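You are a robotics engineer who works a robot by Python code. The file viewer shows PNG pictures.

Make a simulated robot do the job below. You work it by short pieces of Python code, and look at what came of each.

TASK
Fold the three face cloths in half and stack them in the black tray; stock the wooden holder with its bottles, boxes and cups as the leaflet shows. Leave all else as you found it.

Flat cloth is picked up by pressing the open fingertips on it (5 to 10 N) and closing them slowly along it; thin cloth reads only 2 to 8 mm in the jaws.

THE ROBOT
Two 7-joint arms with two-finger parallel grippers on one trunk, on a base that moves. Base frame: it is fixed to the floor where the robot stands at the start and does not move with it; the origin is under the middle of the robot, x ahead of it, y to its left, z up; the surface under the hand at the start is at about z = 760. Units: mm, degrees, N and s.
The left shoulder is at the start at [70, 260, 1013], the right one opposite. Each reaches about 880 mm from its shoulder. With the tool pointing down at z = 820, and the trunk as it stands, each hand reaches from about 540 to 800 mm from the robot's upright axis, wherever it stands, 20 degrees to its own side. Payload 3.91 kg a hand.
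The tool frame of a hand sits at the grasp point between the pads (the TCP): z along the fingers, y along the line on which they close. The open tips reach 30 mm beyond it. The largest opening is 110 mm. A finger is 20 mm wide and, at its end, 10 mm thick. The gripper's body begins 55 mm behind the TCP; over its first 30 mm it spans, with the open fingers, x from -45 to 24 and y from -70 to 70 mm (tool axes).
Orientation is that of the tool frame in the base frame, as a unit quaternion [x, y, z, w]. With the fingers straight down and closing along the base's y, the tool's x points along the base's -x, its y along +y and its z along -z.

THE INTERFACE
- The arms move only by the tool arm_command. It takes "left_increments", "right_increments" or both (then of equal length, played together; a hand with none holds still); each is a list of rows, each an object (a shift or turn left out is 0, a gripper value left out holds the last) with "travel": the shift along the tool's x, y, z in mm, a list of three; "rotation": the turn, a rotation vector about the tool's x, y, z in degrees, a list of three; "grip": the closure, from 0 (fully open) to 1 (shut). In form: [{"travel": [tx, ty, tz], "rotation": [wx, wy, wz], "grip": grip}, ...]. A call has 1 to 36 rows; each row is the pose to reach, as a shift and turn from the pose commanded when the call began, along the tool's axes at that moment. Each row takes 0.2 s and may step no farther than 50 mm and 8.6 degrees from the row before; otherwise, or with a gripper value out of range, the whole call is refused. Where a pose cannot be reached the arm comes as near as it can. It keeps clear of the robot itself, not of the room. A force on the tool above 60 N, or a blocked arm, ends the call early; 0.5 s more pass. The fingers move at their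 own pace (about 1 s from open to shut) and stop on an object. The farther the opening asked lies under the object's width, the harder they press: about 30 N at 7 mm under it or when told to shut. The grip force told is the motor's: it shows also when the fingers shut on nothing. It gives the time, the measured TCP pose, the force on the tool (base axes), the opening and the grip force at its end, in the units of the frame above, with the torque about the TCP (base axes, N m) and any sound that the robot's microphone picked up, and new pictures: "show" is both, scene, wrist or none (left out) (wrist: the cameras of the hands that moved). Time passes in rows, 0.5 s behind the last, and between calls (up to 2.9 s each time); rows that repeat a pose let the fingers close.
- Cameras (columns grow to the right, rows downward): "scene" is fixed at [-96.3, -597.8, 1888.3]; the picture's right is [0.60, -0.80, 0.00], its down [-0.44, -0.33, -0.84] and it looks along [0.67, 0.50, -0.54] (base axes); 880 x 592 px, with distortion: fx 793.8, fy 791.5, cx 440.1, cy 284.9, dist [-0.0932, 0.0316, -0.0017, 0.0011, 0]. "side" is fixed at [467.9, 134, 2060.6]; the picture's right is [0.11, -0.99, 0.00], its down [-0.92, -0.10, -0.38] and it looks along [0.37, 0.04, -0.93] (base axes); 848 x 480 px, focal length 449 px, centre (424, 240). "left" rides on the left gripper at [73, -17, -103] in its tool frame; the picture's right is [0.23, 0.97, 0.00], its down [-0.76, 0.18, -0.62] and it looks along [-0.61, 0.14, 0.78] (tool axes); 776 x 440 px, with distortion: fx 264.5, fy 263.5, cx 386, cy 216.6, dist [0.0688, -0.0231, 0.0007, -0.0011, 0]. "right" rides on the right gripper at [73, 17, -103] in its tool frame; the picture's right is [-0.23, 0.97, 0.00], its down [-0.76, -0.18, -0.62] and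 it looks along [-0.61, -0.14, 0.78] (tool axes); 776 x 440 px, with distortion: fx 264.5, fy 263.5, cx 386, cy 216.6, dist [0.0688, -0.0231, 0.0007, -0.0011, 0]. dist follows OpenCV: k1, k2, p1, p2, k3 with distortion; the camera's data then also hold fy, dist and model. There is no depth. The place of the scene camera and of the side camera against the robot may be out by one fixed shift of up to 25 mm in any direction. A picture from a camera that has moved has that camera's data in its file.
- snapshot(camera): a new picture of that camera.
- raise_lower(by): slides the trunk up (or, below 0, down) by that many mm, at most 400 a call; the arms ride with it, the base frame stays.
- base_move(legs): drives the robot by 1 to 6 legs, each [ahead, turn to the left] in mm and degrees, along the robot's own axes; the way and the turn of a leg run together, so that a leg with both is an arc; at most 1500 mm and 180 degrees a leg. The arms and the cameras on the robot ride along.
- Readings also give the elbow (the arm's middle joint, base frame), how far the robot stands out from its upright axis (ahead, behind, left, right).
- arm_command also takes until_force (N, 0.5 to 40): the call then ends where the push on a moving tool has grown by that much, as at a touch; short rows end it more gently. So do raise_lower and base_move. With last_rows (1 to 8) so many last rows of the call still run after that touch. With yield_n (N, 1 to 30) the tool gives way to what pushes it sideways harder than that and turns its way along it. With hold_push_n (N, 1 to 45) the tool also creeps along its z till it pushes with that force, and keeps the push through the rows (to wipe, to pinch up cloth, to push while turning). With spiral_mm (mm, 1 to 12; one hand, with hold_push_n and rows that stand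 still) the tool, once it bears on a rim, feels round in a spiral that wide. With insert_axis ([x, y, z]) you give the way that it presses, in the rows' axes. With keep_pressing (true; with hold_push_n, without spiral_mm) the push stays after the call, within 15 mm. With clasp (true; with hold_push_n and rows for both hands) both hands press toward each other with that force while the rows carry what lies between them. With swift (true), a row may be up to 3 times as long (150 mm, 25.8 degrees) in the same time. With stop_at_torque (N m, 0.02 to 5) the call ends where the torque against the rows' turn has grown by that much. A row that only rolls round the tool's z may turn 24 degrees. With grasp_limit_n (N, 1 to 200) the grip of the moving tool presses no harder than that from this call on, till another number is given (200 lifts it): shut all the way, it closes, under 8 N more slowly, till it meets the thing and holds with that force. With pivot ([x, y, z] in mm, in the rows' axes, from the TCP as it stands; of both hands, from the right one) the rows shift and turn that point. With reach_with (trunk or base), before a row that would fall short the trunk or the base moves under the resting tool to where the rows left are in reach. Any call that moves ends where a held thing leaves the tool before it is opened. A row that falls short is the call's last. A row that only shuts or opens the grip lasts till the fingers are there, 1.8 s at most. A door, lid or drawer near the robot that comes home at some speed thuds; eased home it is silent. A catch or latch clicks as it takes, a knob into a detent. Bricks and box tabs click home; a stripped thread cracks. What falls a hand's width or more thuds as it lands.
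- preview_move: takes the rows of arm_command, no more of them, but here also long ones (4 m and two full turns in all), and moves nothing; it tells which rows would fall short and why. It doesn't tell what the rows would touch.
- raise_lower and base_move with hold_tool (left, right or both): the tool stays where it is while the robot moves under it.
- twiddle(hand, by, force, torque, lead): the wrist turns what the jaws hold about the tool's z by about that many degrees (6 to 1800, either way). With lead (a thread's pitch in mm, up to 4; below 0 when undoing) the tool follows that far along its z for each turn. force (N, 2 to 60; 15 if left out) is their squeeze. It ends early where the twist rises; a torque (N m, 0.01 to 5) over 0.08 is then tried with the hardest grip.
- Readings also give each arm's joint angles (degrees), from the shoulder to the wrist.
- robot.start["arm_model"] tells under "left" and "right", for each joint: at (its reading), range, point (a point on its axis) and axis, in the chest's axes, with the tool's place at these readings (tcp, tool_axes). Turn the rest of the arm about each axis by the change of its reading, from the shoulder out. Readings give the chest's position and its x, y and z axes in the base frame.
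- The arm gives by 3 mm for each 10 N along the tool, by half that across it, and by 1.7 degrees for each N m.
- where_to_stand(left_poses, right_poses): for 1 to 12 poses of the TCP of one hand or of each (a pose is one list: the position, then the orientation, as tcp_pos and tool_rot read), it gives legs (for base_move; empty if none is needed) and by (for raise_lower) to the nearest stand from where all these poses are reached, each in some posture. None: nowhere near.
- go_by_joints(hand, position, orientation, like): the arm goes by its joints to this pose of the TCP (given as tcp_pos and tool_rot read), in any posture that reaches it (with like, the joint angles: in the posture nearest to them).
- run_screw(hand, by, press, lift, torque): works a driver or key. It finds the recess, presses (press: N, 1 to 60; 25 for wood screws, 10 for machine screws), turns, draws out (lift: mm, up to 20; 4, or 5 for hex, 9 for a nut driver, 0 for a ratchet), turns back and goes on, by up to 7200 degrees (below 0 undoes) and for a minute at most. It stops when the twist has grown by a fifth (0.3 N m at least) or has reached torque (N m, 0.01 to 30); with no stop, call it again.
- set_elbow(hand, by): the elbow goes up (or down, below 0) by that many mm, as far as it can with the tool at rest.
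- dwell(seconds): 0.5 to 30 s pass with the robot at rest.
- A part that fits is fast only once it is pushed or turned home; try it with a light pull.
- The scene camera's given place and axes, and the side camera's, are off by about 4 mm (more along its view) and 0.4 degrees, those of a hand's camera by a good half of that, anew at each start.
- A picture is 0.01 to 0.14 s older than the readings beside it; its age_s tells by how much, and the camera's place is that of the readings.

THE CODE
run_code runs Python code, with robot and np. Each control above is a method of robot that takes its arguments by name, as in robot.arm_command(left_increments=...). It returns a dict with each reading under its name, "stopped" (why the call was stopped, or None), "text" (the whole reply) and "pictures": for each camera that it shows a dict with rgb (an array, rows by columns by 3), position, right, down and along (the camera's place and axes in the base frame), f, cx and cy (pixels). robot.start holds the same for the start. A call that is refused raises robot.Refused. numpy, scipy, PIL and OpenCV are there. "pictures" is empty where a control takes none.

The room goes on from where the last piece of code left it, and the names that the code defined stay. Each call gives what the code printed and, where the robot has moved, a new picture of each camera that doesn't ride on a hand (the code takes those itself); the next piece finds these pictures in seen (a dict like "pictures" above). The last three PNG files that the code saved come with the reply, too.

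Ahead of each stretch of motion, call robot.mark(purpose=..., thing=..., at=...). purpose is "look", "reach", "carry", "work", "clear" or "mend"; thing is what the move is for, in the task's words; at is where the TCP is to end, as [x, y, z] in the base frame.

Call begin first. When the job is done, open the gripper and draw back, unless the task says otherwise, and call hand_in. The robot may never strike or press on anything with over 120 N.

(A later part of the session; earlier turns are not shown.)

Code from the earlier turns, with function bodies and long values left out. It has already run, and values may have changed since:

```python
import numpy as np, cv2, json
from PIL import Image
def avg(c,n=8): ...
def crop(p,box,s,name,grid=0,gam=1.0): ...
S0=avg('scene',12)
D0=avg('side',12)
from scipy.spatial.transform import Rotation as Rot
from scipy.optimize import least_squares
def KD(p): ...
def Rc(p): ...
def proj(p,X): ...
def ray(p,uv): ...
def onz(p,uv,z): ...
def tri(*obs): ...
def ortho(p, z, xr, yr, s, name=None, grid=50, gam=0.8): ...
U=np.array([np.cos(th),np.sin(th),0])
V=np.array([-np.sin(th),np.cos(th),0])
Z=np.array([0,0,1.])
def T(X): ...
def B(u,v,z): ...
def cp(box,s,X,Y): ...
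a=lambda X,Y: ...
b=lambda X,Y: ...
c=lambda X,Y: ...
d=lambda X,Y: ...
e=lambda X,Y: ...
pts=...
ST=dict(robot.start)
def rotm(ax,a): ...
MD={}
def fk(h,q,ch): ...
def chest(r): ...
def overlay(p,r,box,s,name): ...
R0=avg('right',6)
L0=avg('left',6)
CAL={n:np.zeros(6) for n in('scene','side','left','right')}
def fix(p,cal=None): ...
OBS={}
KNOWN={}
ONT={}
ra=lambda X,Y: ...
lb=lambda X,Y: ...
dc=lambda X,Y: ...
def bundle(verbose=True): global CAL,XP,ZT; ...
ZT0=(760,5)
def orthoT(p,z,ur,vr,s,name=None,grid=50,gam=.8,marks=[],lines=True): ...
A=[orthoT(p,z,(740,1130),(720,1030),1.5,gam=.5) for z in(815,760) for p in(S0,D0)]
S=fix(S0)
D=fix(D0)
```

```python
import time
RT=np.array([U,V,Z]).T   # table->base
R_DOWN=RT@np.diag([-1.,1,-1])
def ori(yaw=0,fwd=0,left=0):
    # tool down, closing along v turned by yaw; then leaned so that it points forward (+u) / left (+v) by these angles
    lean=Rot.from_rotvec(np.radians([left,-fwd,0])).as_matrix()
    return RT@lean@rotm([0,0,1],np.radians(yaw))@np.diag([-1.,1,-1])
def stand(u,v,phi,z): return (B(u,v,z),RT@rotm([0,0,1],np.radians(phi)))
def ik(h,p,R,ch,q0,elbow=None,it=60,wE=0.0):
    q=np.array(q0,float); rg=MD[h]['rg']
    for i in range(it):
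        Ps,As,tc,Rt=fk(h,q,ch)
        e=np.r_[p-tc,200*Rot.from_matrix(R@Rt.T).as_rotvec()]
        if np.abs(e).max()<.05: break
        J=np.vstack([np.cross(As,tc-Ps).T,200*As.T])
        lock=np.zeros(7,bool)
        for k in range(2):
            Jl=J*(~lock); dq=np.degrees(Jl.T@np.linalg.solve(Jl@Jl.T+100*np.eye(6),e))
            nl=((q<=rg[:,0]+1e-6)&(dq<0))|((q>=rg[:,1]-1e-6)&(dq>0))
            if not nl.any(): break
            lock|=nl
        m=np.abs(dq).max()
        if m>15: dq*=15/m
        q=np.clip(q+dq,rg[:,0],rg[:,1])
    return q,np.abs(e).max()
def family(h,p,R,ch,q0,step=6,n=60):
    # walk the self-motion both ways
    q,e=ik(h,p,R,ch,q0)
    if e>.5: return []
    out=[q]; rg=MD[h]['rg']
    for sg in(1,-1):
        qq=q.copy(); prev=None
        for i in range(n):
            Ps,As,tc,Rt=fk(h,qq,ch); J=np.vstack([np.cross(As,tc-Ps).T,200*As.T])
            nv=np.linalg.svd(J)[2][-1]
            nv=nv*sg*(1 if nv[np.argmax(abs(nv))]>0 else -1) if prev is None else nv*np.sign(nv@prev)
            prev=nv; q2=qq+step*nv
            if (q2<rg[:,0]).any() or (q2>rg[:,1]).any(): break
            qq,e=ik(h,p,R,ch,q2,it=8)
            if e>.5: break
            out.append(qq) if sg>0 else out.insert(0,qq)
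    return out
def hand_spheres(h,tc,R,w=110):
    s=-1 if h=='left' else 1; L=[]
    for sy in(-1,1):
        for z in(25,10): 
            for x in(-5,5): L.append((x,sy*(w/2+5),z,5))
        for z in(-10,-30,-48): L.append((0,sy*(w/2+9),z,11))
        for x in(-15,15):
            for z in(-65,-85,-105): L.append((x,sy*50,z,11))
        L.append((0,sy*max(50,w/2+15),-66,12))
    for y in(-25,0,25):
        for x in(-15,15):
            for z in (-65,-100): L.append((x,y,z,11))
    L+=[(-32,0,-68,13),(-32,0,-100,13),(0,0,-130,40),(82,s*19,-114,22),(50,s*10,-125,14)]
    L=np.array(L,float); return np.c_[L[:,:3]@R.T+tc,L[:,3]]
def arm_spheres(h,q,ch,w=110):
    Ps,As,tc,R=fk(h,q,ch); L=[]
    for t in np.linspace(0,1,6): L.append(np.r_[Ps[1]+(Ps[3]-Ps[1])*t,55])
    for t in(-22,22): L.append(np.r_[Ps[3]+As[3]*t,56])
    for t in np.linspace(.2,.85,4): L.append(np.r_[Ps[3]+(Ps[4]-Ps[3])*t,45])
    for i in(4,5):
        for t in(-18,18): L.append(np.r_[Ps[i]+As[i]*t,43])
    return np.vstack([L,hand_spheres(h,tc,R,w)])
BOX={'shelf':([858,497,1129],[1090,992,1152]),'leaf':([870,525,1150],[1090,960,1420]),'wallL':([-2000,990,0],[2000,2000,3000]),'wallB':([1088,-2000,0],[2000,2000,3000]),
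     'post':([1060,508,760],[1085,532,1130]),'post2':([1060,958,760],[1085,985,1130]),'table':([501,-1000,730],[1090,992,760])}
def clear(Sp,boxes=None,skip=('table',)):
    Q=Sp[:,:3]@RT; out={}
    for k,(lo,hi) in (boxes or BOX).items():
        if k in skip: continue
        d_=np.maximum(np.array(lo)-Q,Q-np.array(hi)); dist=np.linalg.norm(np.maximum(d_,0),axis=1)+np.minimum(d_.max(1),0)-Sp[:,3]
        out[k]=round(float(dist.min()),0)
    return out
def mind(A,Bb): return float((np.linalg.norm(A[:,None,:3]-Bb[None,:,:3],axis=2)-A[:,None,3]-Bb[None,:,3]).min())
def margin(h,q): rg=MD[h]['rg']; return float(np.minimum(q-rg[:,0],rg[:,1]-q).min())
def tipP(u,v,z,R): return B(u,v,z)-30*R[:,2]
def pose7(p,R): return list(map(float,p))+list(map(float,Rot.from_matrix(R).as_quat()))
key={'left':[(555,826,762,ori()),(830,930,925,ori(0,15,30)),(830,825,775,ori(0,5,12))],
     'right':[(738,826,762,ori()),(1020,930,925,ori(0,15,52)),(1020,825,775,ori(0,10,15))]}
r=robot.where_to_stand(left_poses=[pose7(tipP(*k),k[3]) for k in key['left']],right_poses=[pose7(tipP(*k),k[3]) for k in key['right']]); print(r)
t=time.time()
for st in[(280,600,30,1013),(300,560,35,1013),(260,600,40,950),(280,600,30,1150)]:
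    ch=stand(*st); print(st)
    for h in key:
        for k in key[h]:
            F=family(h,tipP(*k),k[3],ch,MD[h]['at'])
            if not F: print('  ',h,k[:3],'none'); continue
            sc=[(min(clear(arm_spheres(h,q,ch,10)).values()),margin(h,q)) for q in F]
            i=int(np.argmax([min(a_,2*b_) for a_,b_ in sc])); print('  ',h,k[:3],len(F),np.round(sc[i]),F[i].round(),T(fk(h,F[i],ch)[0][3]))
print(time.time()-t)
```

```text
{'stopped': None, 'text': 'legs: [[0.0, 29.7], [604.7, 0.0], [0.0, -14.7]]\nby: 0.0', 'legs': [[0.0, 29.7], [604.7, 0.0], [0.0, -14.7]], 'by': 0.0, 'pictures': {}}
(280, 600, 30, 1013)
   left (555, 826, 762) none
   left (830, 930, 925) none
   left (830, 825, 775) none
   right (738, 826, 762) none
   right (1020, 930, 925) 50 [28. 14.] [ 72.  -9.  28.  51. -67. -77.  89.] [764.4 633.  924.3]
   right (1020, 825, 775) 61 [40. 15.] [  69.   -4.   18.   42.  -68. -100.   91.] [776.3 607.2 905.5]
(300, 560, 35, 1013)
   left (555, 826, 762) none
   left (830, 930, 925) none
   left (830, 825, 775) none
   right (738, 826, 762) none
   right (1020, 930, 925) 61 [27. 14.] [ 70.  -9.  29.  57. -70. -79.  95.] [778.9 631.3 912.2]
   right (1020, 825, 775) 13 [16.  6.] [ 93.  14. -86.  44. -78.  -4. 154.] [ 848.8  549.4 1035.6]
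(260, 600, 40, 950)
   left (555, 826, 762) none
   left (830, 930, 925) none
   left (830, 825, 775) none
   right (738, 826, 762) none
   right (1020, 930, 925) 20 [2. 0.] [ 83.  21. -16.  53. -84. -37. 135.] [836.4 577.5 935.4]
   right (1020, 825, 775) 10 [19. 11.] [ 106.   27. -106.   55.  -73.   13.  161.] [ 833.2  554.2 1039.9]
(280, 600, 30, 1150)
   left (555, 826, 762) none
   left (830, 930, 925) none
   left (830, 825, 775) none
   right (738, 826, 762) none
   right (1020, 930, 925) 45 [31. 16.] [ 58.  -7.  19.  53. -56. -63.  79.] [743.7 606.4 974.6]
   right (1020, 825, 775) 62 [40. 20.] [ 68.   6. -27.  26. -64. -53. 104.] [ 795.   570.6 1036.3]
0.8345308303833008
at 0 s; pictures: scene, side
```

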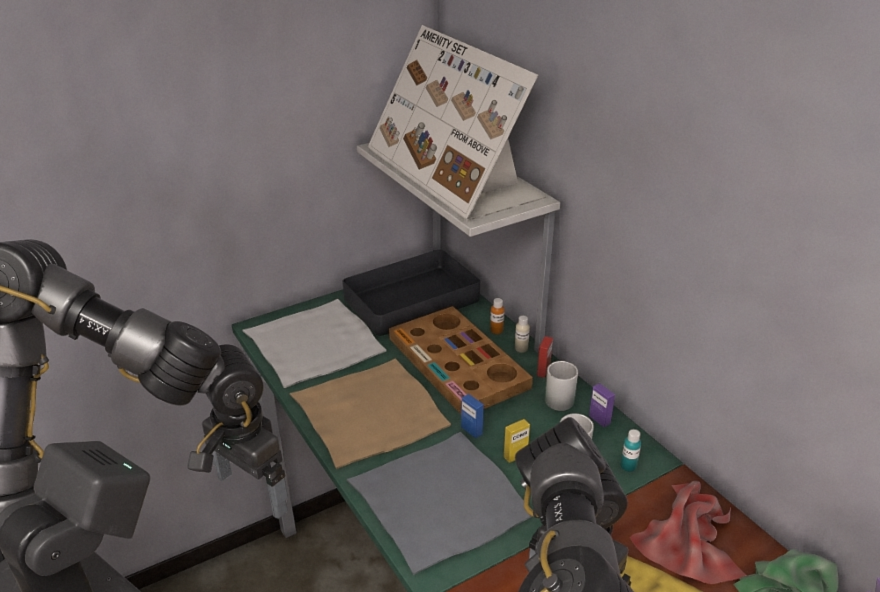

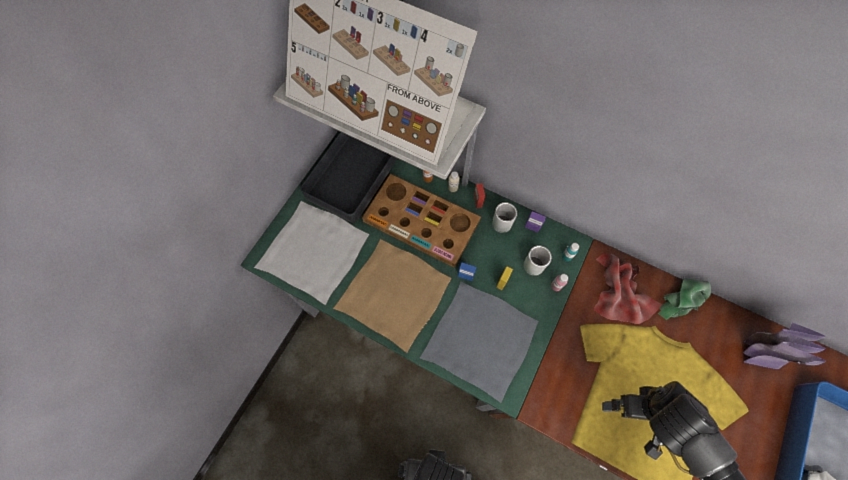

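```python
rng=np.random.default_rng(0)
def allsol(h,p,R,ch,N=25):
    Fs=[]; rg=MD[h]['rg']
    for i in range(N):
        q0=rng.uniform(rg[:,0],rg[:,1]); q0[0]=rng.uniform(0,160); q0[1]=rng.uniform(-20,80)
        q,e=ik(h,p,R,ch,q0,it=50)
        if e>.5: continue
        if any(np.abs(np.array(F)-q).max(1).min()<7 for F in Fs): continue
        F=family(h,p,R,ch,q)
        if F: Fs.append(F)
    return Fs
def show(h,k,ch,w=10):
    Fs=allsol(h,tipP(*k),k[3],ch); print(' ',h,k[:3],len(Fs))
    for F in Fs:
        for q in [F[0],F[len(F)//2],F[-1]]:
            cl=clear(arm_spheres(h,q,ch,w)); kk=min(cl,key=cl.get)
            print('      ',len(F),q.round().astype(int),'E',T(fk(h,q,ch)[0][3]).round(),kk,cl[kk])
ch=stand(260,560,30,1100)
for h in key:
    for k in key[h]: show(h,k,ch)
```

```text
left (555, 826, 762) 1
       7 [ 89  12 -98 122 -84  -5 170] E [ 493. 1049. 1086.] wallL -117.0
       7 [  96   10 -108  122  -72   -4  171] E [ 498. 1040. 1132.] wallL -113.0
       7 [ 104    7 -119  123  -60   -2  172] E [ 503. 1022. 1176.] wallL -98.0
  left (830, 930, 925) 1
       11 [ 122  -23 -147   68  -54   24  148] E [ 534.  830. 1262.] shelf 34.0
       11 [ 116  -18 -131   62  -71   13  137] E [ 542.  864. 1236.] shelf 31.0
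       11 [ 109  -14 -114   55  -84   -2  128] E [ 550.  887. 1204.] shelf 29.0
  left (830, 825, 775) 1
       15 [  52  -23  -24   57  -20 -108   21] E [518. 827. 908.] wallL 85.0
       15 [  52  -21  -36   58   12 -108   -3] E [517. 830. 906.] wallL 83.0
       15 [  55  -23  -45   51   44 -108  -28] E [527. 822. 924.] wallL 93.0
  right (738, 826, 762) 1
       15 [  90   -2  -99   72  -81    3 -166] E [ 756.  595. 1094.] shelf 48.0
       15 [ 102   -6 -124   78  -58   19 -154] E [ 739.  608. 1162.] shelf 53.0
       15 [ 112  -14 -146   83  -30   28 -139] E [ 697.  635. 1214.] shelf 98.0
  right (1020, 930, 925) 3
       49 [ 70 -23  41  49  12 -73   5] E [ 684.  653. 1003.] shelf 18.0
       49 [ 74   1 -11  32 -55 -38  97] E [ 774.  553. 1024.] shelf 14.0
       49 [  95   12 -109   47  -24   16  172] E [ 801.  514. 1124.] shelf -28.0
       17 [ 88 -22  78  35  51 -51 -48] E [ 705.  652. 1094.] shelf -26.0
       17 [ 96 -17 110  31  56 -27 -71] E [ 729.  627. 1126.] shelf -38.0
       17 [101 -11 144  35  51  -5 -95] E [ 744.  605. 1147.] shelf -36.0
       5 [ 103    7 -144   50    5   19 -157] E [ 787.  533. 1164.] shelf -35.0
       5 [ 102    9 -137   50   -2   19 -164] E [ 792.  526. 1157.] shelf -37.0
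       5 [ 100   10 -129   49   -8   19 -170] E [ 795.  521. 1150.] shelf -37.0
  right (1020, 825, 775) 1
       29 [ 80 -11  24   4  39 -59  -5] E [ 743.  609. 1064.] wallB 40.0
       29 [ 64  -8   3  35   2 -83  33] E [728. 590. 964.] wallB 40.0
       29 [ 78  -2 -13   6 -39 -61  75] E [ 766.  576. 1054.] wallB 40.0
at 0 s; pictures: none, as the robot has not moved
```

```python
BOX['things']=([780,100,700],[1088,990,862])
BOX['tab2']=([501,-1000,700],[1090,992,775])
def armonly(h,q,ch): return arm_spheres(h,q,ch)[:16]
def score(h,q,ch,w=10):
    Sp=arm_spheres(h,q,ch,w)
    c1=clear(Sp,skip=('table','things','tab2')); c2=clear(Sp[:16],{k:BOX[k] for k in('things','tab2')})
    Q=(Sp[3:,:3]-ch[0])@ch[1]
    body=clear(np.c_[Q@RT.T,Sp[3:,3]],{'b':([-130,-170,-600],[130,170,90])})['b']
    return min(min(c1.values()),min(c2.values()),body+20),margin(h,q)
SEED={'left':[[40,0,0,70,0,-90,0],[40,-10,-40,70,20,-90,-30],[60,10,-50,70,-50,-50,100]],'right':[[40,0,0,70,0,-90,0],[40,-10,-40,70,20,-90,-30],[60,10,-50,70,-50,-50,100]]}
def best(h,k,ch,w=10):
    for s0 in SEED[h]:
        F=family(h,tipP(*k),k[3],ch,s0,step=14,n=12)
        if F:
            sc=[score(h,q,ch,w) for q in F]; v=[min(a_,2*b_) for a_,b_ in sc]; i=int(np.argmax(v))
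            return v[i],F[i],sum(np.array(v)>8)
    return -99,None,0
keyT={'left':[(830,925,922,ori(0,25,18)),(830,825,775,ori(0,12,10))],
     'right':[(1020,925,922,ori(0,35,42)),(1020,825,775,ori(0,18,14))]}
t=time.time(); out=[]
for u_ in(240,290):
  for v_ in(540,600):
    for ph in(10,20,30):
      for z_ in(1100,1200,1280):
        ch=stand(u_,v_,ph,z_); rr=[best(h,k,ch) for h in keyT for k in keyT[h]]
        out.append((min(x[0] for x in rr),(u_,v_,ph,z_),[(round(x[0]),int(x[2])) for x in rr]))
for o in sorted(out,key=lambda o:-o[0])[:16]: print(o)
print(time.time()-t)
```

```text
(18.911766941027402, (290, 540, 30, 1200), [(20, 7), (19, 14), (31, 8), (41, 16)])
(10.0, (290, 600, 30, 1200), [(10, 2), (12, 13), (32, 9), (55, 16)])
(8.343699446544804, (240, 540, 30, 1100), [(13, 7), (8, 1), (32, 9), (37, 10)])
(3.275703761003875, (240, 600, 30, 1200), [(4, 0), (3, 0), (33, 9), (50, 15)])
(3.0, (290, 540, 30, 1100), [(3, 0), (9, 4), (25, 8), (46, 14)])
(1.0, (290, 600, 30, 1100), [(1, 0), (8, 0), (18, 5), (20, 7)])
(0.0, (290, 600, 20, 1200), [(0, 0), (24, 15), (28, 6), (26, 8)])
(-7.0, (290, 540, 20, 1100), [(-7, 0), (15, 2), (20, 4), (4, 0)])
(-7.0, (290, 600, 20, 1100), [(-7, 0), (8, 0), (27, 6), (33, 14)])
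(-7.0, (290, 600, 30, 1280), [(-7, 0), (16, 12), (34, 9), (50, 18)])
(-99, (240, 540, 10, 1100), [(-35, 0), (13, 2), (-99, 0), (-99, 0)])
(-99, (240, 540, 10, 1200), [(8, 1), (26, 15), (-99, 0), (-99, 0)])
(-99, (240, 540, 10, 1280), [(29, 6), (52, 19), (-99, 0), (-99, 0)])
(-99, (240, 540, 20, 1100), [(-1, 0), (10, 5), (-99, 0), (-99, 0)])
(-99, (240, 540, 20, 1200), [(20, 7), (30, 17), (-99, 0), (-99, 0)])
(-99, (240, 540, 20, 1280), [(26, 14), (40, 17), (-99, 0), (-99, 0)])
3.2016944885253906
at 0 s; pictures: none, as the robot has not moved
```

```python
keyP={n:{'left':[(552,v1,762,ori())],'right':[(742,v2,762,ori())]} for n,v1,v2 in(('w',826,826),('t',548,540),('g',262,261))}
t=time.time(); out=[]
for u_ in(220,260,300):
  for v_ in(480,520,560,600):
    for ph in(20,28,36):
      for z_ in(1200,1260,1320):
        ch=stand(u_,v_,ph,z_); rr=[best(h,k,ch) for h in keyT for k in keyT[h]]
        if min(x[0] for x in rr)<10: continue
        r2=[best(h,k,ch) for n in 'wt' for h in keyT for k in keyP[n][h]]
        out.append((round(min(x[0] for x in rr)),(u_,v_,ph,z_),[(round(x[0]),int(x[2])) for x in rr],[(round(x[0]),int(x[2])) for x in r2]))
for o in sorted(out,key=lambda o:-o[0])[:25]: print(o)
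print(time.time()-t)
```

```text
(25, (300, 560, 28, 1260), [(25, 6), (28, 18), (31, 7), (33, 10)], [(1, 0), (14, 11), (-9, 0), (1, 0)])
(22, (300, 480, 36, 1200), [(32, 15), (22, 16), (33, 9), (41, 13)], [(-48, 0), (12, 7), (-99, 0), (-99, 0)])
(19, (260, 560, 28, 1200), [(21, 7), (19, 16), (32, 7), (26, 5)], [(-52, 0), (13, 7), (-99, 0), (-99, 0)])
(17, (300, 520, 28, 1200), [(17, 7), (27, 16), (29, 7), (25, 8)], [(-60, 0), (6, 0), (-99, 0), (-99, 0)])
(17, (300, 520, 36, 1200), [(27, 14), (17, 15), (34, 9), (55, 16)], [(-50, 0), (7, 0), (-99, 0), (-99, 0)])
(17, (300, 520, 36, 1260), [(32, 16), (17, 13), (34, 8), (45, 14)], [(2, 0), (19, 16), (-9, 0), (0, 0)])
(16, (300, 600, 28, 1260), [(16, 3), (20, 13), (34, 9), (49, 13)], [(1, 0), (19, 9), (-29, 0), (0, 0)])
(13, (300, 560, 28, 1200), [(13, 3), (23, 15), (31, 8), (44, 15)], [(-99, 0), (7, 0), (-99, 0), (-99, 0)])
(11, (260, 600, 28, 1200), [(14, 3), (11, 14), (33, 8), (50, 20)], [(-110, 0), (4, 0), (-99, 0), (-99, 0)])
(11, (300, 560, 36, 1260), [(22, 16), (11, 8), (35, 9), (55, 16)], [(2, 0), (19, 13), (-25, 0), (1, 0)])
10.429073572158813
at 0 s; pictures: none, as the robot has not moved
```

```python
def wsmap(h,zc,zt=762,Rk=None):
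    ch=stand(0,0,0,zc); print('trunk',zc)
    vs=list(range(500,-151,-50)); print('     ',' '.join(f'{v:7d}' for v in vs))
    for u_ in range(750,299,-50):
        row=[]
        for v_ in vs:
            R=ori(-25) if Rk is None else Rk; bst=None
            for s0 in SEED[h][:2]:
                F=family(h,tipP(u_,v_,zt,R),R,ch,s0,step=14,n=8)
                if F:
                    m=[min(margin(h,q),(fk(h,q,ch)[0][3][2]-56-775)/2) for q in F]; i=int(np.argmax(m)); bst=(m[i],F[i][2]); break
            row.append('      -' if bst is None else f'{bst[0]:3.0f}/{bst[1]:3.0f}')
        print(f'{u_:5d}',' '.join(row))
for zc in(1200,1260,1340): wsmap('left',zc)
```

```text
trunk 1200
          500     450     400     350     300     250     200     150     100      50       0     -50    -100    -150
  750       -       -       -       -       -       -       -       -       -       -       -       -       -       -
  700       -       -  27/  7  27/  4  26/  4  26/ -0  23/ -3  18/ -7  13/ -9       -       -       -       -       -
  650  28/ 12  25/  9  21/  1  17/ -7  14/-12  14/-16  15/  9  18/  3  17/-10  12/-20   6/-15       -       -       -
  600  15/ 30   8/ 15   6/ 10   5/ 10   4/  5   4/ -0   4/ -6   5/-11   7/-16   9/-16   8/-13   3/-22       -       -
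  550   4/ 22   2/ 17   0/ 17       -       -       -       -       -   1/-19   3/-19   6/-23   3/-34       -       -
  500       -       -       -       -       -       -       -       -       -       -   1/-27   4/-31   1/-42       -
  450       -       -       -       -       -       -       -       -       -       -       -       -   3/-44       -
  400       -       -       -       -       -       -       -       -       -       -       -       -       -   1/-62
  350       -       -       -       -       -       -       -       -       -       -       -       -       -   0/-52
  300       -       -       -       -       -       -       -       -       -       -       -       -       -       -
trunk 1260
          500     450     400     350     300     250     200     150     100      50       0     -50    -100    -150
  750       -       -       -       -       -       -       -       -       -       -       -       -       -       -
  700       -       -       -       -  14/  2  17/ -0   9/ -3       -       -       -       -       -       -       -
  650  21/ 13  31/ 11  32/  7  32/  4  29/  3  27/  1  25/ -7  22/-18  17/-18  11/-20       -       -       -       -
  600  29/ 16  24/ 21  19/  1  17/ 21  14/ 19  14/ 16  15/-21  17/  4  16/ -5  14/-19   9/-30   3/-24       -       -
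  550  16/  7  12/ 18  10/ 13   9/ 12   8/  6   8/ -1   9/ -7   9/-13  11/-18  12/-30   8/-13   6/-32   0/-28       -
  500   9/ 26   7/ 21   6/ 15   5/ 13   5/  6   5/ -1   5/ -8   6/-15   7/-21   8/-23  10/-32   6/-38   1/-32       -
  450   6/ 29   4/ 23   3/ 22   2/ 15   2/  7   2/ -1   2/-10   3/-17   4/-25   5/-26   7/-31   9/-44   3/-46       -
  400   3/ 33   2/ 32   1/ 24   1/ 16   1/  7   1/ -2   1/-11   1/-20   2/-28   2/-35   4/-35   6/-41   7/-57   0/-51
  350   2/ 42   1/ 35   0/ 24   0/ 15   0/ 11   0/  1   0/-15   0/-24   0/-31   1/-39   2/-45   4/-45   6/-50   3/-61
  300   1/ 45   0/ 37   0/ 32   1/ 21   1/ 10   1/ -3   1/-14   1/-28   0/-37   0/-44   1/-50   2/-56   4/-55   6/-71
trunk 1340
          500     450     400     350     300     250     200     150     100      50       0     -50    -100    -150
  750       -       -       -       -       -       -       -       -       -       -       -       -       -       -
  700       -       -       -       -       -       -       -       -       -       -       -       -       -       -
  650       -       -       -  19/  6  26/  3  24/ -3  21/ -9  11/ -8       -       -       -       -       -       -
  600  25/ 18  36/ 14  37/  8  35/  3  33/ -3  30/-11  28/-15  25/-35  19/-33  13/-27   3/-18       -       -       -
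  550  38/ 16  32/ 18  29/ 15  28/ 13  26/ 10  26/  5  25/ -3  22/ -9  21/-21  19/-43  12/-37   4/-30       -       -
  500  28/ 22  24/ 29  22/ 28  20/ -2  19/  6  19/ -1  19/  7  19/-18  17/-10  16/-19  15/-41   9/-44   2/-37       -
  450  22/ 42  19/ 25  17/ 18  17/ 15  17/  7  16/ -1  17/ -9  17/-17  18/-24  16/-33  13/-33  11/-42   5/-48       -
  400  18/ 35  16/ 28  16/ 25  16/ 17  15/  8  15/ -2  15/-11  16/-20  16/-28  17/-31  16/-43  11/-42   6/-48   1/-45
  350  16/ 39  15/ 36  15/ 28  15/ 19  15/  8  16/ -2  15/-12  15/-22  15/-31  16/-39  17/-41  15/-53   9/-51   3/-50
  300  15/ 48  15/ 40  16/ 31  16/ 21  17/  9  17/ -3  17/-14  16/-25  16/-35  15/-44  16/-46  17/-52  12/-60   6/-59
at 0 s; pictures: none, as the robot has not moved
```

```python
keyP={'w':{'left':(552,826,762,ori()),'right':(742,826,762,ori())},
      't':{'left':(648,638,762,ori(-90)),'right':(648,446,762,ori(-90))},
      'g':{'left':(648,354,762,ori(-90)),'right':(648,164,762,ori(-90))}}
for uv in[(290,540),(250,560)]:
  for n,phs in(('w',(32,38,44)),('t',(-8,0,8)),('g',(-40,-34,-28))):
    for ph in phs:
      s_=''
      for zc in(1300,1350):
        ch=stand(*uv,ph,zc); rr=[best(h,keyP[n][h],ch,50) for h in('left','right')]
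        s_+=f' | {zc} '+' '.join(f'{x[0]:.0f}({x[2]})'+(str(x[1].round().astype(int)) if x[1] is not None and zc==1350 else '') for x in rr)
      print(uv,n,ph,s_)
```

```text
(290, 540) w 32  | 1300 16(6) 24(14) | 1350 34(9)[  2   2 -36  97  24 -98 -20] 25(13)[ 45 -10 -42  33 -56 -63 123]
(290, 540) w 38  | 1300 17(5) 26(16) | 1350 15(7)[  8   0 -47  90  45 -98 -36] 39(15)[ 40  -4 -36  44 -64 -67 131]
(290, 540) w 44  | 1300 16(4) 30(16) | 1350 -3(0)[ 12 -12 -16  77 -76 -98  50] 42(17)[ 30  -2 -17  57 -63 -82 122]
(290, 540) t -8  | 1300 16(7) 17(4) | 1350 34(10)[ -7   3 -22 105  -1 -98 -59] 12(6)[  6  -1 -47  91  34 -98  95]
(290, 540) t 0  | 1300 16(6) 16(6) | 1350 33(9)[  2   4 -41  98  31 -98 -79] 33(9)[  3   4 -43  98  35 -99  98]
(290, 540) t 8  | 1300 17(4) 16(7) | 1350 14(6)[  7   0 -49  91  40 -98 -89] 34(9)[ -6   3 -24 105   3 -98 120]
(290, 540) g -40  | 1300 17(6) 27(15) | 1350 24(7)[  12    0  -51   86   71 -100  -70] 38(16)[ 34  -4 -28  52 -65 -76 140]
(290, 540) g -34  | 1300 17(4) 28(15) | 1350 5(0)[ 15  -7 -52  77  79 -98 -83] 40(18)[ 25  -3 -12  64 -61 -88 129]
(290, 540) g -28  | 1300 18(4) 24(15) | 1350 9(2)[ 16 -11 -22  72 -71 -94  33] 40(16)[ 20  -3  -1  72 -62 -93 126]
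(250, 560) w 32  | 1300 17(5) 30(15) | 1350 10(2)[  15   -3  -53   80   79 -100  -58] 31(14)[ 46  -8 -40  31 -55 -61 118]
(250, 560) w 38  | 1300 16(4) 31(18) | 1350 8(0)[ 14 -11 -17  75 -73 -96  54] 43(16)[ 38  -1 -27  45 -60 -72 119]
(250, 560) w 44  | 1300 17(4) 31(16) | 1350 11(2)[ 19 -11 -27  68 -71 -91  57] 45(18)[ 29   0 -10  59 -56 -84 109]
(250, 560) t -8  | 1300 16(6) 18(5) | 1350 34(9)[  1   3 -30  98  22 -98 -73] 7(0)[ 12 -10 -11  78 -74 -98 168]
(250, 560) t 0  | 1300 17(5) 17(6) | 1350 17(6)[  14   -1  -52   83   74 -100 -113] 31(8)[  7   2 -40  92  48 -99  83]
(250, 560) t 8  | 1300 18(3) 16(6) | 1350 11(1)[ 16 -11 -18  73 -77 -95  -1] 34(9)[ -2   3 -23 101  15 -98 105]
(250, 560) g -40  | 1300 19(5) 31(15) | 1350 23(6)[ 14  -8  -5  78 -71 -97  28] 34(13)[ 46  -6 -40  32 -57 -61 137]
(250, 560) g -34  | 1300 21(6) 31(17) | 1350 26(6)[ 19  -8 -16  70 -70 -92  31] 45(16)[ 38   0 -27  46 -62 -72 138]
(250, 560) g -28  | 1300 20(7) 30(15) | 1350 28(14)[ 25  -9 -27  63 -68 -86  33] 47(18)[ 28   1  -9  59 -58 -85 128]
at 0 s; pictures: none, as the robot has not moved
```

```python
chW=stand(290,540,34,1333)
def rel(ch,p,R): return ch[1].T@(p-ch[0]),ch[1].T@R
def absol(ch,p,R): return ch[1]@p+ch[0],ch[1]@R
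ch0=(np.array([0.2,-.1,1333.]),np.eye(3))
READY={}
for h,k in(('left',(552,826,880,ori())),('right',(742,826,880,ori()))):
    p,R=absol(ch0,*rel(chW,tipP(*k),k[3]))
    Fs=allsol(h,p,R,ch0)
    print(h,p.round())
    for F in Fs:
        for q in F[::4]:
            path=np.array([fk(h,MD[h]['at']+(q-MD[h]['at'])*t,ch0)[2] for t in np.linspace(0,1,30)])
            dl=path[-1]-path[0]; dl/=np.linalg.norm(dl); dev=np.linalg.norm(np.cross(path-path[0],dl),axis=1).max()
            print('   ',q.round().astype(int),'E',fk(h,q,ch0)[0][3].round(),'dev',round(dev),'minz',round(path[:,2].min()),round(margin(h,q)))
        print()
```

```text
left [377.  90. 910.]
    [  72   13 -102  112  -82  -22  155] E [ 426.  315. 1214.] dev 70 minz 910 2
    [  82    9 -116  113  -67  -18  158] E [ 443.  295. 1270.] dev 68 minz 910 14
    [  91    3 -131  114  -52  -14  161] E [ 450.  260. 1322.] dev 66 minz 910 11
    [  99   -5 -144  115  -36  -12  165] E [ 445.  211. 1366.] dev 62 minz 910 3

right [535. -16. 910.]
    [  31  -22    1   71  -58 -114  100] E [ 276. -117. 1048.] dev 301 minz 910 1
    [  29  -20   -7   75  -40 -111   88] E [ 268. -130. 1036.] dev 305 minz 910 3
    [  28  -17  -15   77  -21 -110   76] E [ 264. -143. 1029.] dev 309 minz 910 5
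    [  28  -14  -23   78   -2 -110   63] E [ 267. -155. 1026.] dev 316 minz 910 5
    [  30  -12  -31   78   16 -110   51] E [ 274. -165. 1028.] dev 325 minz 910 5
    [  32  -11  -38   76   35 -111   39] E [ 286. -170. 1034.] dev 339 minz 910 4
    [  35  -10  -46   72   54 -113   26] E [ 301. -172. 1045.] dev 354 minz 910 2

    [  75   -2  -96   64  -78  -11 -171] E [ 433. -219. 1230.] dev 73 minz 910 1
    [  82   -3 -111   68  -67    0 -164] E [ 441. -211. 1267.] dev 67 minz 910 8
    [  88   -6 -126   71  -55    9 -155] E [ 443. -194. 1302.] dev 64 minz 910 17
    [  94  -11 -140   74  -41   16 -146] E [ 439. -170. 1334.] dev 63 minz 910 7
at 0 s; pictures: none, as the robot has not moved
```

```python
for tilt in(30,45):
  for h,k in(('left',(552,826,880,ori(0,tilt*.9,tilt*.4))),('right',(742,826,880,ori(0,tilt*.55,tilt*.8)))):
    p,R=absol(ch0,*rel(chW,tipP(*k),k[3]))
    Fs=allsol(h,p,R,ch0)
    print(tilt,h,p.round())
    for F in Fs:
        for q in F[::8]:
            path=np.array([fk(h,MD[h]['at']+(q-MD[h]['at'])*t,ch0)[2] for t in np.linspace(0,1,30)])
            dl=path[-1]-path[0]; dl/=np.linalg.norm(dl); dev=np.linalg.norm(np.cross(path-path[0],dl),axis=1).max()
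            print('   ',q.round().astype(int),'E',fk(h,q,ch0)[0][3].round(),'dev',round(dev),'minz',round(path[:,2].min()),round(margin(h,q)),path[15].round())
        print()
```

```text
30 left [363.  93. 906.]
    [  81   -8 -135  127  -83  -56 -157] E [ 434.  188. 1251.] dev 104 minz 906 1 [ 458.  148. 1077.]

    [ -7 -11  -6 127 -84 -98  49] E [ 53. 182. 962.] dev 281 minz 906 0 [ 337. -176. 1226.]
    [ -2   8 -30 128 -48 -96  44] E [ 82. 300. 956.] dev 252 minz 906 16 [ 367. -149. 1195.]
    [ 10  22 -56 128 -13 -95  38] E [151. 381. 982.] dev 227 minz 906 16 [ 399. -123. 1184.]
    [ 28  28 -84 128  20 -95  32] E [ 235.  412. 1027.] dev 212 minz 906 16 [ 423. -103. 1184.]
    [  47   25 -114  128   52  -96   27] E [ 320.  393. 1080.] dev 208 minz 906 16 [ 437.  -95. 1190.]

30 right [521. -21. 906.]
    [  95   -6 -144   99  -30  -31 -136] E [ 445. -199. 1339.] dev 84 minz 906 3 [ 611. -212. 1069.]
    [  78    8 -114   97  -51  -40 -155] E [ 438. -287. 1244.] dev 80 minz 906 17 [ 602. -209. 1055.]

    [ 44  10 -58  93 -76 -65 171] E [ 342. -302. 1071.] dev 64 minz 906 1 [ 591. -131. 1036.]
    [ 27   1 -32  93 -74 -80 142] E [ 267. -252. 1009.] dev 112 minz 906 10 [ 586.  -38. 1049.]
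    [ 19  -2 -27  98 -44 -85 107] E [ 218. -234.  985.] dev 183 minz 906 21 [ 579.   40. 1067.]
    [ 16  -2 -32 100  -8 -85  76] E [ 196. -229.  976.] dev 234 minz 906 21 [ 582.   89. 1091.]
    [ 16  -4 -39  99  28 -85  46] E [ 194. -215.  977.] dev 286 minz 906 19 [ 595.  125. 1133.]
    [ 17 -10 -40  95  62 -83  13] E [ 200. -177.  986.] dev 354 minz 906 13 [ 608.  159. 1207.]

45 left [357.  94. 901.]
    [-30 -23 -21 128  33 -52 -73] E [ -75.  102. 1020.] dev 359 minz 901 0 [ 218. -192. 1417.]
    [-17  -2 -45 127  65 -54 -68] E [-17. 226. 965.] dev 311 minz 901 17 [ 284. -175. 1375.]

    [ 19  21 -61 127 -83 -99 114] E [205. 368. 995.] dev 137 minz 901 1 [ 436.  -17. 1080.]
    [ 39  26 -90 127 -51 -97 110] E [ 291.  398. 1057.] dev 130 minz 901 17 [ 452.    4. 1079.]
    [  57   22 -119  128  -18  -96  104] E [ 365.  378. 1125.] dev 133 minz 901 16 [ 461.    9. 1083.]
    [  71   10 -146  128   16  -96   98] E [ 417.  308. 1187.] dev 138 minz 901 1 [ 455.   -4. 1084.]

45 right [516. -23. 902.]
    [  73   13 -118  103  -29  -60 -171] E [ 425. -319. 1212.] dev 96 minz 902 1 [ 614. -195. 1030.]
    [  90   -4 -145  103  -24  -54 -140] E [ 446. -213. 1305.] dev 102 minz 902 2 [ 622. -215. 1050.]

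    [ -1 -23 -17 103  29 -61  12] E [  96. -104.  988.] dev 417 minz 902 0 [ 485.  229. 1207.]
    [  7  -2 -37 103  22 -66  48] E [ 141. -227.  961.] dev 279 minz 902 21 [ 538.  136. 1102.]
    [ 19  12 -53 104   6 -69  86] E [ 208. -315.  984.] dev 165 minz 902 35 [ 569.   35. 1040.]
    [ 34  20 -70 104 -13 -68 123] E [ 285. -362. 1037.] dev 84 minz 902 40 [ 588.  -60. 1013.]
    [ 54  21 -92 103 -25 -65 158] E [ 364. -365. 1116.] dev 82 minz 902 14 [ 603. -142. 1013.]
at 0 s; pictures: none, as the robot has not moved
```

```python
from scipy.spatial.transform import Slerp
from scipy.interpolate import PchipInterpolator
def path(keys,step=30,ang=6,smooth=True,minrows=1):
    """keys: list of (tcp, R, width or None); first is the start. returns dense rows"""
    Pk=np.array([k[0] for k in keys]); Rk=Rot.from_matrix([k[1] for k in keys])
    seg=np.maximum(np.linalg.norm(np.diff(Pk,axis=0),axis=1)/step,np.degrees((Rk[1:]*Rk[:-1].inv()).magnitude())/ang)
    return np.maximum(seg,1e-3)
def dense(K,step=30,ang=6,nseg=None):
    """K: {hand:[(tcp,R,width)...]} same length; common timing"""
    seg=np.max([path(k,step,ang) for k in K.values()],0) if nseg is None else np.array(nseg,float)
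    seg=np.maximum(np.ceil(seg-1e-6),1); tk=np.r_[0,np.cumsum(seg)]; ts=np.arange(1,int(tk[-1])+1); out={}
    for h,k in K.items():
        Pk=np.array([x[0] for x in k]); Rk=Rot.from_matrix([x[1] for x in k]); W=np.array([x[2] for x in k],float)
        if len(k)>2: Pp=T_pchip(tk,Pk,ts)
        else: Pp=np.array([np.interp(ts,tk,Pk[:,i]) for i in range(3)]).T
        out[h]=list(zip(Pp,Slerp(tk,Rk)(ts).as_matrix(),np.interp(ts,tk,W)))
    return out
def T_pchip(tk,Pk,ts): return PchipInterpolator(tk,Pk@RT)(ts)@RT.T
def sim(Dn,q0,chs,every=1,pr=True,boxes=None):
    q=dict(q0); n=len(next(iter(Dn.values()))); worst={}
    for i in range(n):
        ch=chs[i] if isinstance(chs,list) else chs; Sp={}; line=''
        for h in Dn:
            p,R,w=Dn[h][i]; q[h],e_=ik(h,p,R,ch,q[h],it=25); Sp[h]=arm_spheres(h,q[h],ch,w)
            cl=clear(Sp[h],skip=('table','things','tab2')); cl.update(clear(Sp[h][:16],{k:BOX[k] for k in('things','tab2')}))
            if boxes: cl.update(clear(Sp[h][16:],boxes,skip=()))
            kk=min(cl,key=cl.get)
            line+=f"{h[0]} {q[h].round().astype(int)} e{e_:.0f} m{margin(h,q[h]):.0f} {kk} {cl[kk]:.0f} | "
            for k_,v_ in list(cl.items())+[('marg',round(margin(h,q[h]))),('err',-round(e_))]: worst[h[0]+':'+k_]=min(worst.get(h[0]+':'+k_,1e9),v_)
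        if len(Sp)==2:
            dd=mind(Sp['left'][3:],Sp['right'][3:]); line+=f'arms {dd:.0f}'; worst['arms']=min(worst.get('arms',1e9),round(dd))
        if pr and (i%every==0 or i==n-1): print(i,line)
    print({k:v for k,v in worst.items() if v<60})
    return q
def K_(u,v,z,R,w): return (tipP(u,v,z,R),R,w)
for zc,zc2 in((1310,1250),):
    ch=stand(290,540,34,zc); ch2=stand(290,540,34,zc2)
    K={'left':[K_(552,826,860,ori(0,25,10),50),K_(552,826,762,ori(),50),K_(552,826,850,ori(0,18,10),5),K_(556,860,922,ori(0,28,18),5)],
       'right':[K_(742,826,860,ori(0,16,22),50),K_(742,826,762,ori(),50),K_(742,826,850,ori(0,14,18),5),K_(746,860,922,ori(0,25,35),5)]}
    for qL,qR in(([5,8,-30,115,-20,-96,20],[25,0,-30,85,-50,-85,110]),):
        q={'left':ik('left',*K['left'][0][:2],ch,qL)[0],'right':ik('right',*K['right'][0][:2],ch,qR)[0]}
        q=sim(dense(K),q,ch)
        K2={'left':[K['left'][-1],K_(700,925,922,ori(0,28,18),5),K_(834,930,922,ori(0,28,18),5),K_(834,925,865,ori(0,22,18),5),K_(834,825,772,ori(0,12,10),5)],
            'right':[K['right'][-1],K_(890,925,922,ori(0,35,42),5),K_(1024,930,922,ori(0,35,42),5),K_(1024,925,865,ori(0,28,30),5),K_(1024,825,772,ori(0,20,14),5)]}
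        q=sim(dense(K2),q,ch2,2)
```

```text
0 l [ -2   9 -34 121 -21 -95  22] e0 m20 wallL 72 | r [ 22  -4 -25  87 -51 -85 112] e0 m19 things 105 | arms 48
1 l [ -2   5 -30 115 -19 -95  16] e0 m20 wallL 95 | r [ 25  -5 -25  78 -50 -84 111] e0 m18 things 86 | arms 48
2 l [ -2   1 -27 110 -19 -97  11] e0 m18 wallL 107 | r [ 27  -7 -24  70 -50 -85 109] e0 m16 things 72 | arms 48
3 l [  -1   -2  -23  106  -18 -101    7] e0 m14 wallL 104 | r [ 30  -9 -21  62 -50 -87 107] e0 m14 things 65 | arms 45
4 l [   0   -5  -21  103  -18 -105    4] e0 m10 wallL 102 | r [ 33 -12 -18  55 -50 -89 106] e0 m11 things 62 | arms 45
5 l [  -1   -2  -24  107  -18 -102    8] e0 m13 wallL 106 | r [ 29 -10 -20  64 -51 -88 108] e0 m13 things 69 | arms 44
6 l [  -2    1  -27  113  -19 -102   11] e0 m13 wallL 110 | r [ 26  -9 -20  74 -54 -90 110] e0 m14 things 86 | arms 45
7 l [  -2    4  -30  119  -20 -103   16] e0 m12 wallL 102 | r [ 23  -9 -18  84 -57 -92 111] e0 m14 things 106 | arms 44
8 l [   0    7  -34  124  -22 -103   21] e0 m12 wallL 83 | r [ 21  -8 -20  91 -57 -91 112] e0 m15 shelf 117 | arms 42
9 l [   1    8  -36  128  -23 -105   25] e0 m10 wallL 71 | r [ 21  -6 -23  96 -57 -89 115] e0 m17 shelf 118 | arms 40
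10 l [   2    9  -36  131  -25 -106   27] e0 m9 wallL 60 | r [ 22  -2 -28 100 -54 -86 119] e0 m21 shelf 119 | arms 40
11 l [   3   11  -37  133  -26 -106   28] e0 m9 wallL 49 | r [ 26   3 -37 102 -49 -82 124] e0 m26 things 110 | arms 40
12 l [   4   12  -36  136  -27 -107   29] e0 m8 wallL 37 | r [ 32   9 -48 104 -41 -78 129] e0 m32 things 108 | arms 42
{'l:wallL': 37.0, 'l:marg': 8, 'l:err': 0, 'r:marg': 11, 'r:err': 0, 'arms': 40}
0 l [   1  -18   -7  139  -48 -115    8] e0 m0 wallL 83 | r [ 30  -1 -31 105 -54 -85 123] e0 m22 things 76 | arms 41
2 l [   9  -17   -5  129  -48 -113   10] e0 m2 wallL 55 | r [ 43   9 -49  96 -40 -72 129] e0 m32 things 71 | arms 41
4 l [  17  -15   -6  119  -50 -110   16] e0 m5 wallL 37 | r [ 50  13 -59  89 -27 -63 126] e0 m36 shelf 58 | arms 42
6 l [  25  -12  -11  107  -51 -106   25] e0 m9 wallL 32 | r [ 54  14 -61  80 -22 -54 123] e0 m37 shelf 35 | arms 41
8 l [ 36  -9 -19  90 -50 -98  36] e0 m14 wallL 29 | r [ 58  13 -59  67 -23 -43 120] e0 m36 shelf 8 | arms 41
10 l [ 43  -7 -25  80 -47 -92  39] e0 m16 wallL 15 | r [ 61  12 -59  57 -23 -36 117] e0 m35 shelf -0 | arms 41
12 l [ 44  -7 -29  74 -45 -90  41] e0 m16 wallL 11 | r [ 63   7 -58  45 -31 -36 117] e0 m30 shelf 0 | arms 31
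14 l [ 45  -7 -33  66 -42 -86  41] e0 m16 wallL 13 | r [ 67  -1 -57  25 -34 -31 112] e0 m22 shelf -2 | arms 22
16 l [ 45 -10 -35  58 -40 -83  41] e0 m13 wallL 34 | r [ 68  -3 -55  13 -35 -30 106] e0 m11 shelf 2 | arms 19
18 l [ 45 -16 -39  48 -35 -79  41] e0 m7 wallL 67 | r [ 66   1 -58  15 -42 -31 109] e0 m13 shelf 11 | arms 18
{'l:wallL': 8.0, 'l:marg': 0, 'l:err': 0, 'r:shelf': -3.0, 'r:leaf': 18.0, 'r:wallL': 51.0, 'r:wallB': 54.0, 'r:post2': 40.0, 'r:marg': 11, 'r:err': 0, 'arms': 18}
at 0 s; pictures: none, as the robot has not moved
```

```python
def upd(r):
    global ST
    if 'left_tcp_pos' in r: ST=r
    return r
def cur(h): return np.array(ST[h+'_tcp_pos']),Rot.from_quat(ST[h+'_tool_rot']).as_matrix()
def rpose():
    x,y,hd=ST['robot x, y, heading']; t=T([x,y,0]); return t[0],t[1],round(hd+21.8,1)
def status(r=None):
    r=r or ST
    print('t',r['t'],'stopped',r['stopped'],'robot',rpose(),'trunk',r['chest position'][2],'out',r['stands out'])
    for h in('left','right'):
        p,R=cur(h); cl=clear(arm_spheres(h,np.array(r[h+'_joint angles']),chest(r),r[h+'_gripper_width']),skip=('table','things','tab2')); kk=min(cl,key=cl.get)
        print(' ',h,'tcp',T(p),'tip',T(p+30*R[:,2]),'z',(R[:,2]@RT).round(2),'w',r[h+'_gripper_width'],'gf',r[h+'_gripper_force'],'F',T(r[h+'_contact_force']),'q',np.round(r[h+'_joint angles']).astype(int),'E',T(r[h+'_elbow']).round(),kk,cl[kk])
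    extra=[l for l in r['text'].split('\n') if not any(l.startswith(s) for s in('t:','left_','right_','trunk travel','robot x','stands out','chest '))]
    if extra: print('  >>',extra)
chW=stand(290,540,34,1310)
robot.mark(purpose='reach',thing='white face cloth',at=tipP(552,826,762,ori()).round().tolist())
r=upd(robot.raise_lower(by=297)); status()
ch0=chest(ST)
for h,k,q0 in(('right',(742,826,860,ori(0,16,22)),[27,1,-32,90,-60,-80,130]),('left',(552,826,860,ori(0,25,10)),[5,14,-42,121,-20,-95,35])):
    p,R=absol(ch0,*rel(chW,tipP(*k),k[3])); q,e_=ik(h,p,R,ch0,q0); print(h,p.round(),q.round(),e_)
    try:
        r=upd(robot.go_by_joints(hand=h,position=p.tolist(),orientation=Rot.from_matrix(R).as_quat().tolist(),like=q.tolist())); status()
    except robot.Refused as ex: print('refused',ex)
```

```text
t 4.1 stopped None robot (np.float64(-1.7), np.float64(-1.5), 22.1) trunk 1309.7 out [600.0, 280.0, 400.0, 530.0]
  left tcp [ 307.5  236.1 1312.2] tip [ 307.4  236.1 1282.2] z [-0.  0. -1.] w 110.0 gf 0.1 F [0.  0.  0.1] q [ 157   13 -123  122  -42   48 -160] E [  97.  386. 1647.] wallL 532.0
  right tcp [ 635.  -116.7 1239.5] tip [ 635.  -116.7 1209.5] z [ 0.  0. -1.] w 110.0 gf 0.1 F [0. 0. 0.] q [ 134   33 -132   92  -75   35  140] E [ 464. -296. 1525.] wallB 404.0
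right [522. -20. 886.] [ 23.  -5. -22.  93. -70. -87. 128.] 0.00686647667535788
t 8.4 stopped None robot (np.float64(-1.7), np.float64(-1.5), 22.1) trunk 1310.3 out [570.0, 280.0, 400.0, 320.0]
  left tcp [ 307.5  236.4 1312.9] tip [ 307.4  236.4 1282.9] z [-0. -0. -1.] w 110.0 gf 0.0 F [ 0.2 -0.1  0.1] q [ 157   13 -123  122  -42   48 -160] E [  97.  386. 1648.] wallL 531.0
  right tcp [491.9 174.9 886.3] tip [502.  184.1 859.6] z [ 0.34  0.31 -0.89] w 110.0 gf 0.1 F [0.5 1.6 0.5] q [ 23  -5 -22  93 -70 -87 128] E [ 304. -110.  975.] shelf 483.0
left [364.  93. 886.] [  1.  14. -40. 128. -20. -97.  28.] 0.04265495629124147
refused it found no way there; nothing moved
at 8 s; pictures: scene, side
```

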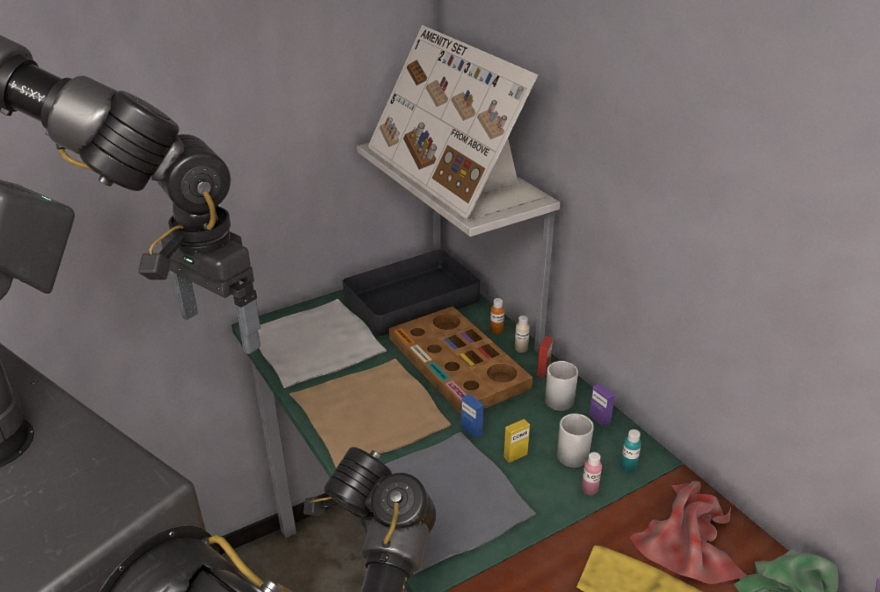

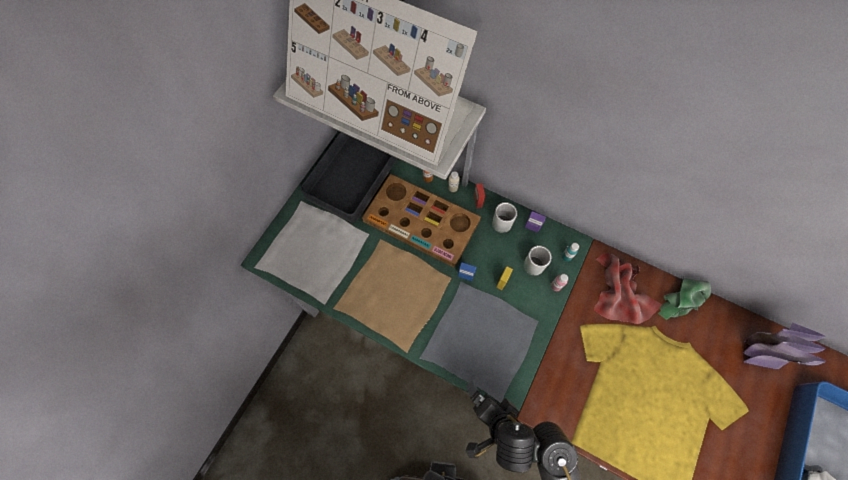

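```python
ch0=chest(ST); qa=np.array(ST['left_joint angles']); SR=arm_spheres('right',np.array(ST['right_joint angles']),ch0)
cands=[]
for dv in(0,50,100,160):
  for du in(0,60):
    for fw,lf in((25,10),(25,25),(35,25),(20,35),(35,10)):
      k=(552+du,826+dv,870,ori(0,fw,lf)); p,R=absol(ch0,*rel(chW,tipP(*k),k[3]))
      F=family('left',p,R,ch0,[1,14,-40,128,-20,-97,28],step=10,n=14)
      for q in F:
        if margin('left',q)<6: continue
        qs=[qa+(q-qa)*t for t in np.linspace(0,1,14)]
        pa=np.array([fk('left',x,ch0)[2] for x in qs]); dl=pa[-1]-pa[0]; L_=np.linalg.norm(dl); dl/=L_
        s_=np.clip((pa-pa[0])@dl,0,L_); dev=np.linalg.norm(pa-pa[0]-s_[:,None]*dl,axis=1).max()
        if dev>200: continue
        md=min(mind(arm_spheres('left',x,ch0)[3:],SR[3:]) for x in qs)
        cands.append((round(dev),round(md),(du,dv,fw,lf),q.round().astype(int).tolist(),fk('left',q,ch0)[0][3].round().tolist()))
for c_ in sorted(cands,key=lambda c:-c[3][2])[:30]: print(c_)
```

```text
(192, -32, (0, 50, 35, 25), [10, 18, -42, 128, -77, -101, 87], [158.0, 360.0, 955.0])
(198, -39, (0, 0, 35, 10), [8, 23, -46, 131, -44, -88, 63], [139.0, 388.0, 959.0])
(187, -45, (0, 0, 35, 25), [8, 12, -47, 127, -77, -108, 87], [144.0, 320.0, 943.0])
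(181, -12, (0, 100, 35, 25), [17, 28, -47, 127, -72, -92, 90], [194.0, 419.0, 988.0])
(187, -27, (0, 50, 35, 25), [13, 21, -48, 128, -70, -100, 86], [173.0, 377.0, 964.0])
(185, -35, (60, 50, 35, 25), [21, 16, -49, 118, -72, -98, 88], [219.0, 341.0, 971.0])
(177, -6, (60, 100, 35, 25), [25, 22, -49, 117, -77, -90, 95], [242.0, 380.0, 994.0])
(181, -40, (60, 0, 35, 25), [18, 9, -51, 117, -73, -105, 89], [202.0, 298.0, 956.0])
(182, -43, (0, 0, 35, 25), [11, 15, -52, 127, -70, -108, 87], [161.0, 336.0, 950.0])
(193, -43, (0, 0, 35, 10), [11, 26, -52, 131, -37, -88, 63], [156.0, 403.0, 969.0])
(177, -11, (0, 100, 35, 25), [21, 31, -53, 127, -65, -92, 89], [206.0, 433.0, 1001.0])
(177, -7, (60, 100, 35, 25), [27, 24, -53, 118, -69, -90, 91], [248.0, 392.0, 1002.0])
(182, -24, (0, 50, 35, 25), [17, 24, -54, 128, -63, -100, 85], [189.0, 392.0, 975.0])
(182, -32, (60, 50, 35, 25), [23, 18, -54, 118, -65, -97, 86], [230.0, 355.0, 979.0])
(178, -39, (60, 0, 35, 25), [20, 12, -56, 117, -66, -104, 87], [216.0, 313.0, 964.0])
(177, -6, (60, 100, 35, 25), [29, 26, -57, 118, -61, -89, 88], [253.0, 403.0, 1010.0])
(178, -38, (0, 0, 35, 25), [15, 18, -58, 127, -63, -108, 86], [180.0, 351.0, 958.0])
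(187, -40, (0, 0, 35, 10), [15, 28, -58, 131, -31, -88, 62], [173.0, 415.0, 980.0])
(181, -29, (60, 50, 35, 25), [25, 20, -59, 119, -57, -96, 83], [241.0, 368.0, 989.0])
(174, -9, (0, 100, 35, 25), [24, 33, -59, 127, -58, -91, 88], [219.0, 445.0, 1014.0])
(178, -27, (0, 50, 35, 25), [20, 26, -60, 128, -56, -100, 85], [206.0, 404.0, 986.0])
(176, -38, (60, 0, 35, 25), [23, 14, -61, 118, -58, -103, 85], [230.0, 325.0, 972.0])
(179, -5, (60, 100, 35, 25), [30, 28, -61, 119, -53, -89, 83], [258.0, 413.0, 1018.0])
(174, -35, (0, 0, 35, 25), [18, 20, -64, 127, -56, -107, 85], [199.0, 363.0, 968.0])
(180, -26, (60, 50, 35, 25), [28, 22, -64, 119, -49, -96, 81], [251.0, 378.0, 998.0])
(182, -40, (0, 0, 35, 10), [19, 30, -65, 131, -25, -88, 62], [191.0, 425.0, 991.0])
(171, -12, (0, 100, 35, 25), [27, 35, -65, 128, -51, -91, 86], [232.0, 454.0, 1027.0])
(180, -9, (60, 100, 35, 25), [32, 29, -65, 119, -45, -88, 79], [263.0, 421.0, 1025.0])
(174, -38, (60, 0, 35, 25), [26, 16, -66, 118, -51, -103, 83], [244.0, 336.0, 981.0])
(174, -29, (0, 50, 35, 25), [24, 28, -66, 128, -50, -99, 84], [222.0, 414.0, 998.0])
at 8 s; pictures: none, as the robot has not moved
```

```python
cands=[]
for dv in(60,100,140,180):
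  for du in(0,60):
    for fw,lf in((25,10),(25,25),(35,25),(35,10),(30,18)):
      k=(552+du,826+dv,870,ori(0,fw,lf)); p,R=absol(ch0,*rel(chW,tipP(*k),k[3]))
      F=family('left',p,R,ch0,[1,14,-40,128,-20,-97,28],step=14,n=10)
      for q in F:
        if margin('left',q)<8: continue
        qs=[qa+(q-qa)*t for t in np.linspace(0,1,14)]
        pa=np.array([fk('left',x,ch0)[2] for x in qs]); dl=pa[-1]-pa[0]; L_=np.linalg.norm(dl); dl/=L_
        s_=np.clip((pa-pa[0])@dl,0,L_); dev=np.linalg.norm(pa-pa[0]-s_[:,None]*dl,axis=1).max()
        if dev>197: continue
        md=min(mind(arm_spheres('left',x,ch0)[3:],SR[3:]) for x in qs)
        if md>0: cands.append((np.abs(q-[1,14,-40,128,-20,-97,28])@[1,2,1,1,.3,1,.3],round(dev),round(md),(du,dv,fw,lf),q,p,R))
cands.sort(key=lambda c:c[0]); print(len(cands))
for c_ in cands[:12]:
    q,p,R=c_[4:]; print(c_[1:4],q.round())
    try:
        r=upd(robot.go_by_joints(hand='left',position=p.tolist(),orientation=Rot.from_matrix(R).as_quat().tolist(),like=q.tolist())); status(); break
    except robot.Refused as ex: print('refused',ex)
```

```text
30
(174, 2, (60, 140, 35, 25)) [ 37.  34. -68. 117. -45. -82.  82.]
t 13.3 stopped None robot (np.float64(-1.7), np.float64(-1.5), 22.1) trunk 1309.6 out [570.0, 280.0, 530.0, 320.0]
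  left tcp [386.1 340.6 891.8] tip [404.9 348.9 869.9] z [ 0.63  0.27 -0.73] w 110.0 gf 0.0 F [-0.1 -0.1  0.2] q [ 37  35 -68 118 -43 -82  80] E [  88.  522. 1054.] wallL 401.0
  right tcp [491.9 175.1 886.2] tip [502.  184.3 859.5] z [ 0.34  0.31 -0.89] w 110.0 gf 0.1 F [0.4 1.6 0.6] q [ 23  -5 -22  93 -71 -87 128] E [ 304. -109.  974.] shelf 483.0
at 13 s; pictures: scene, side
```

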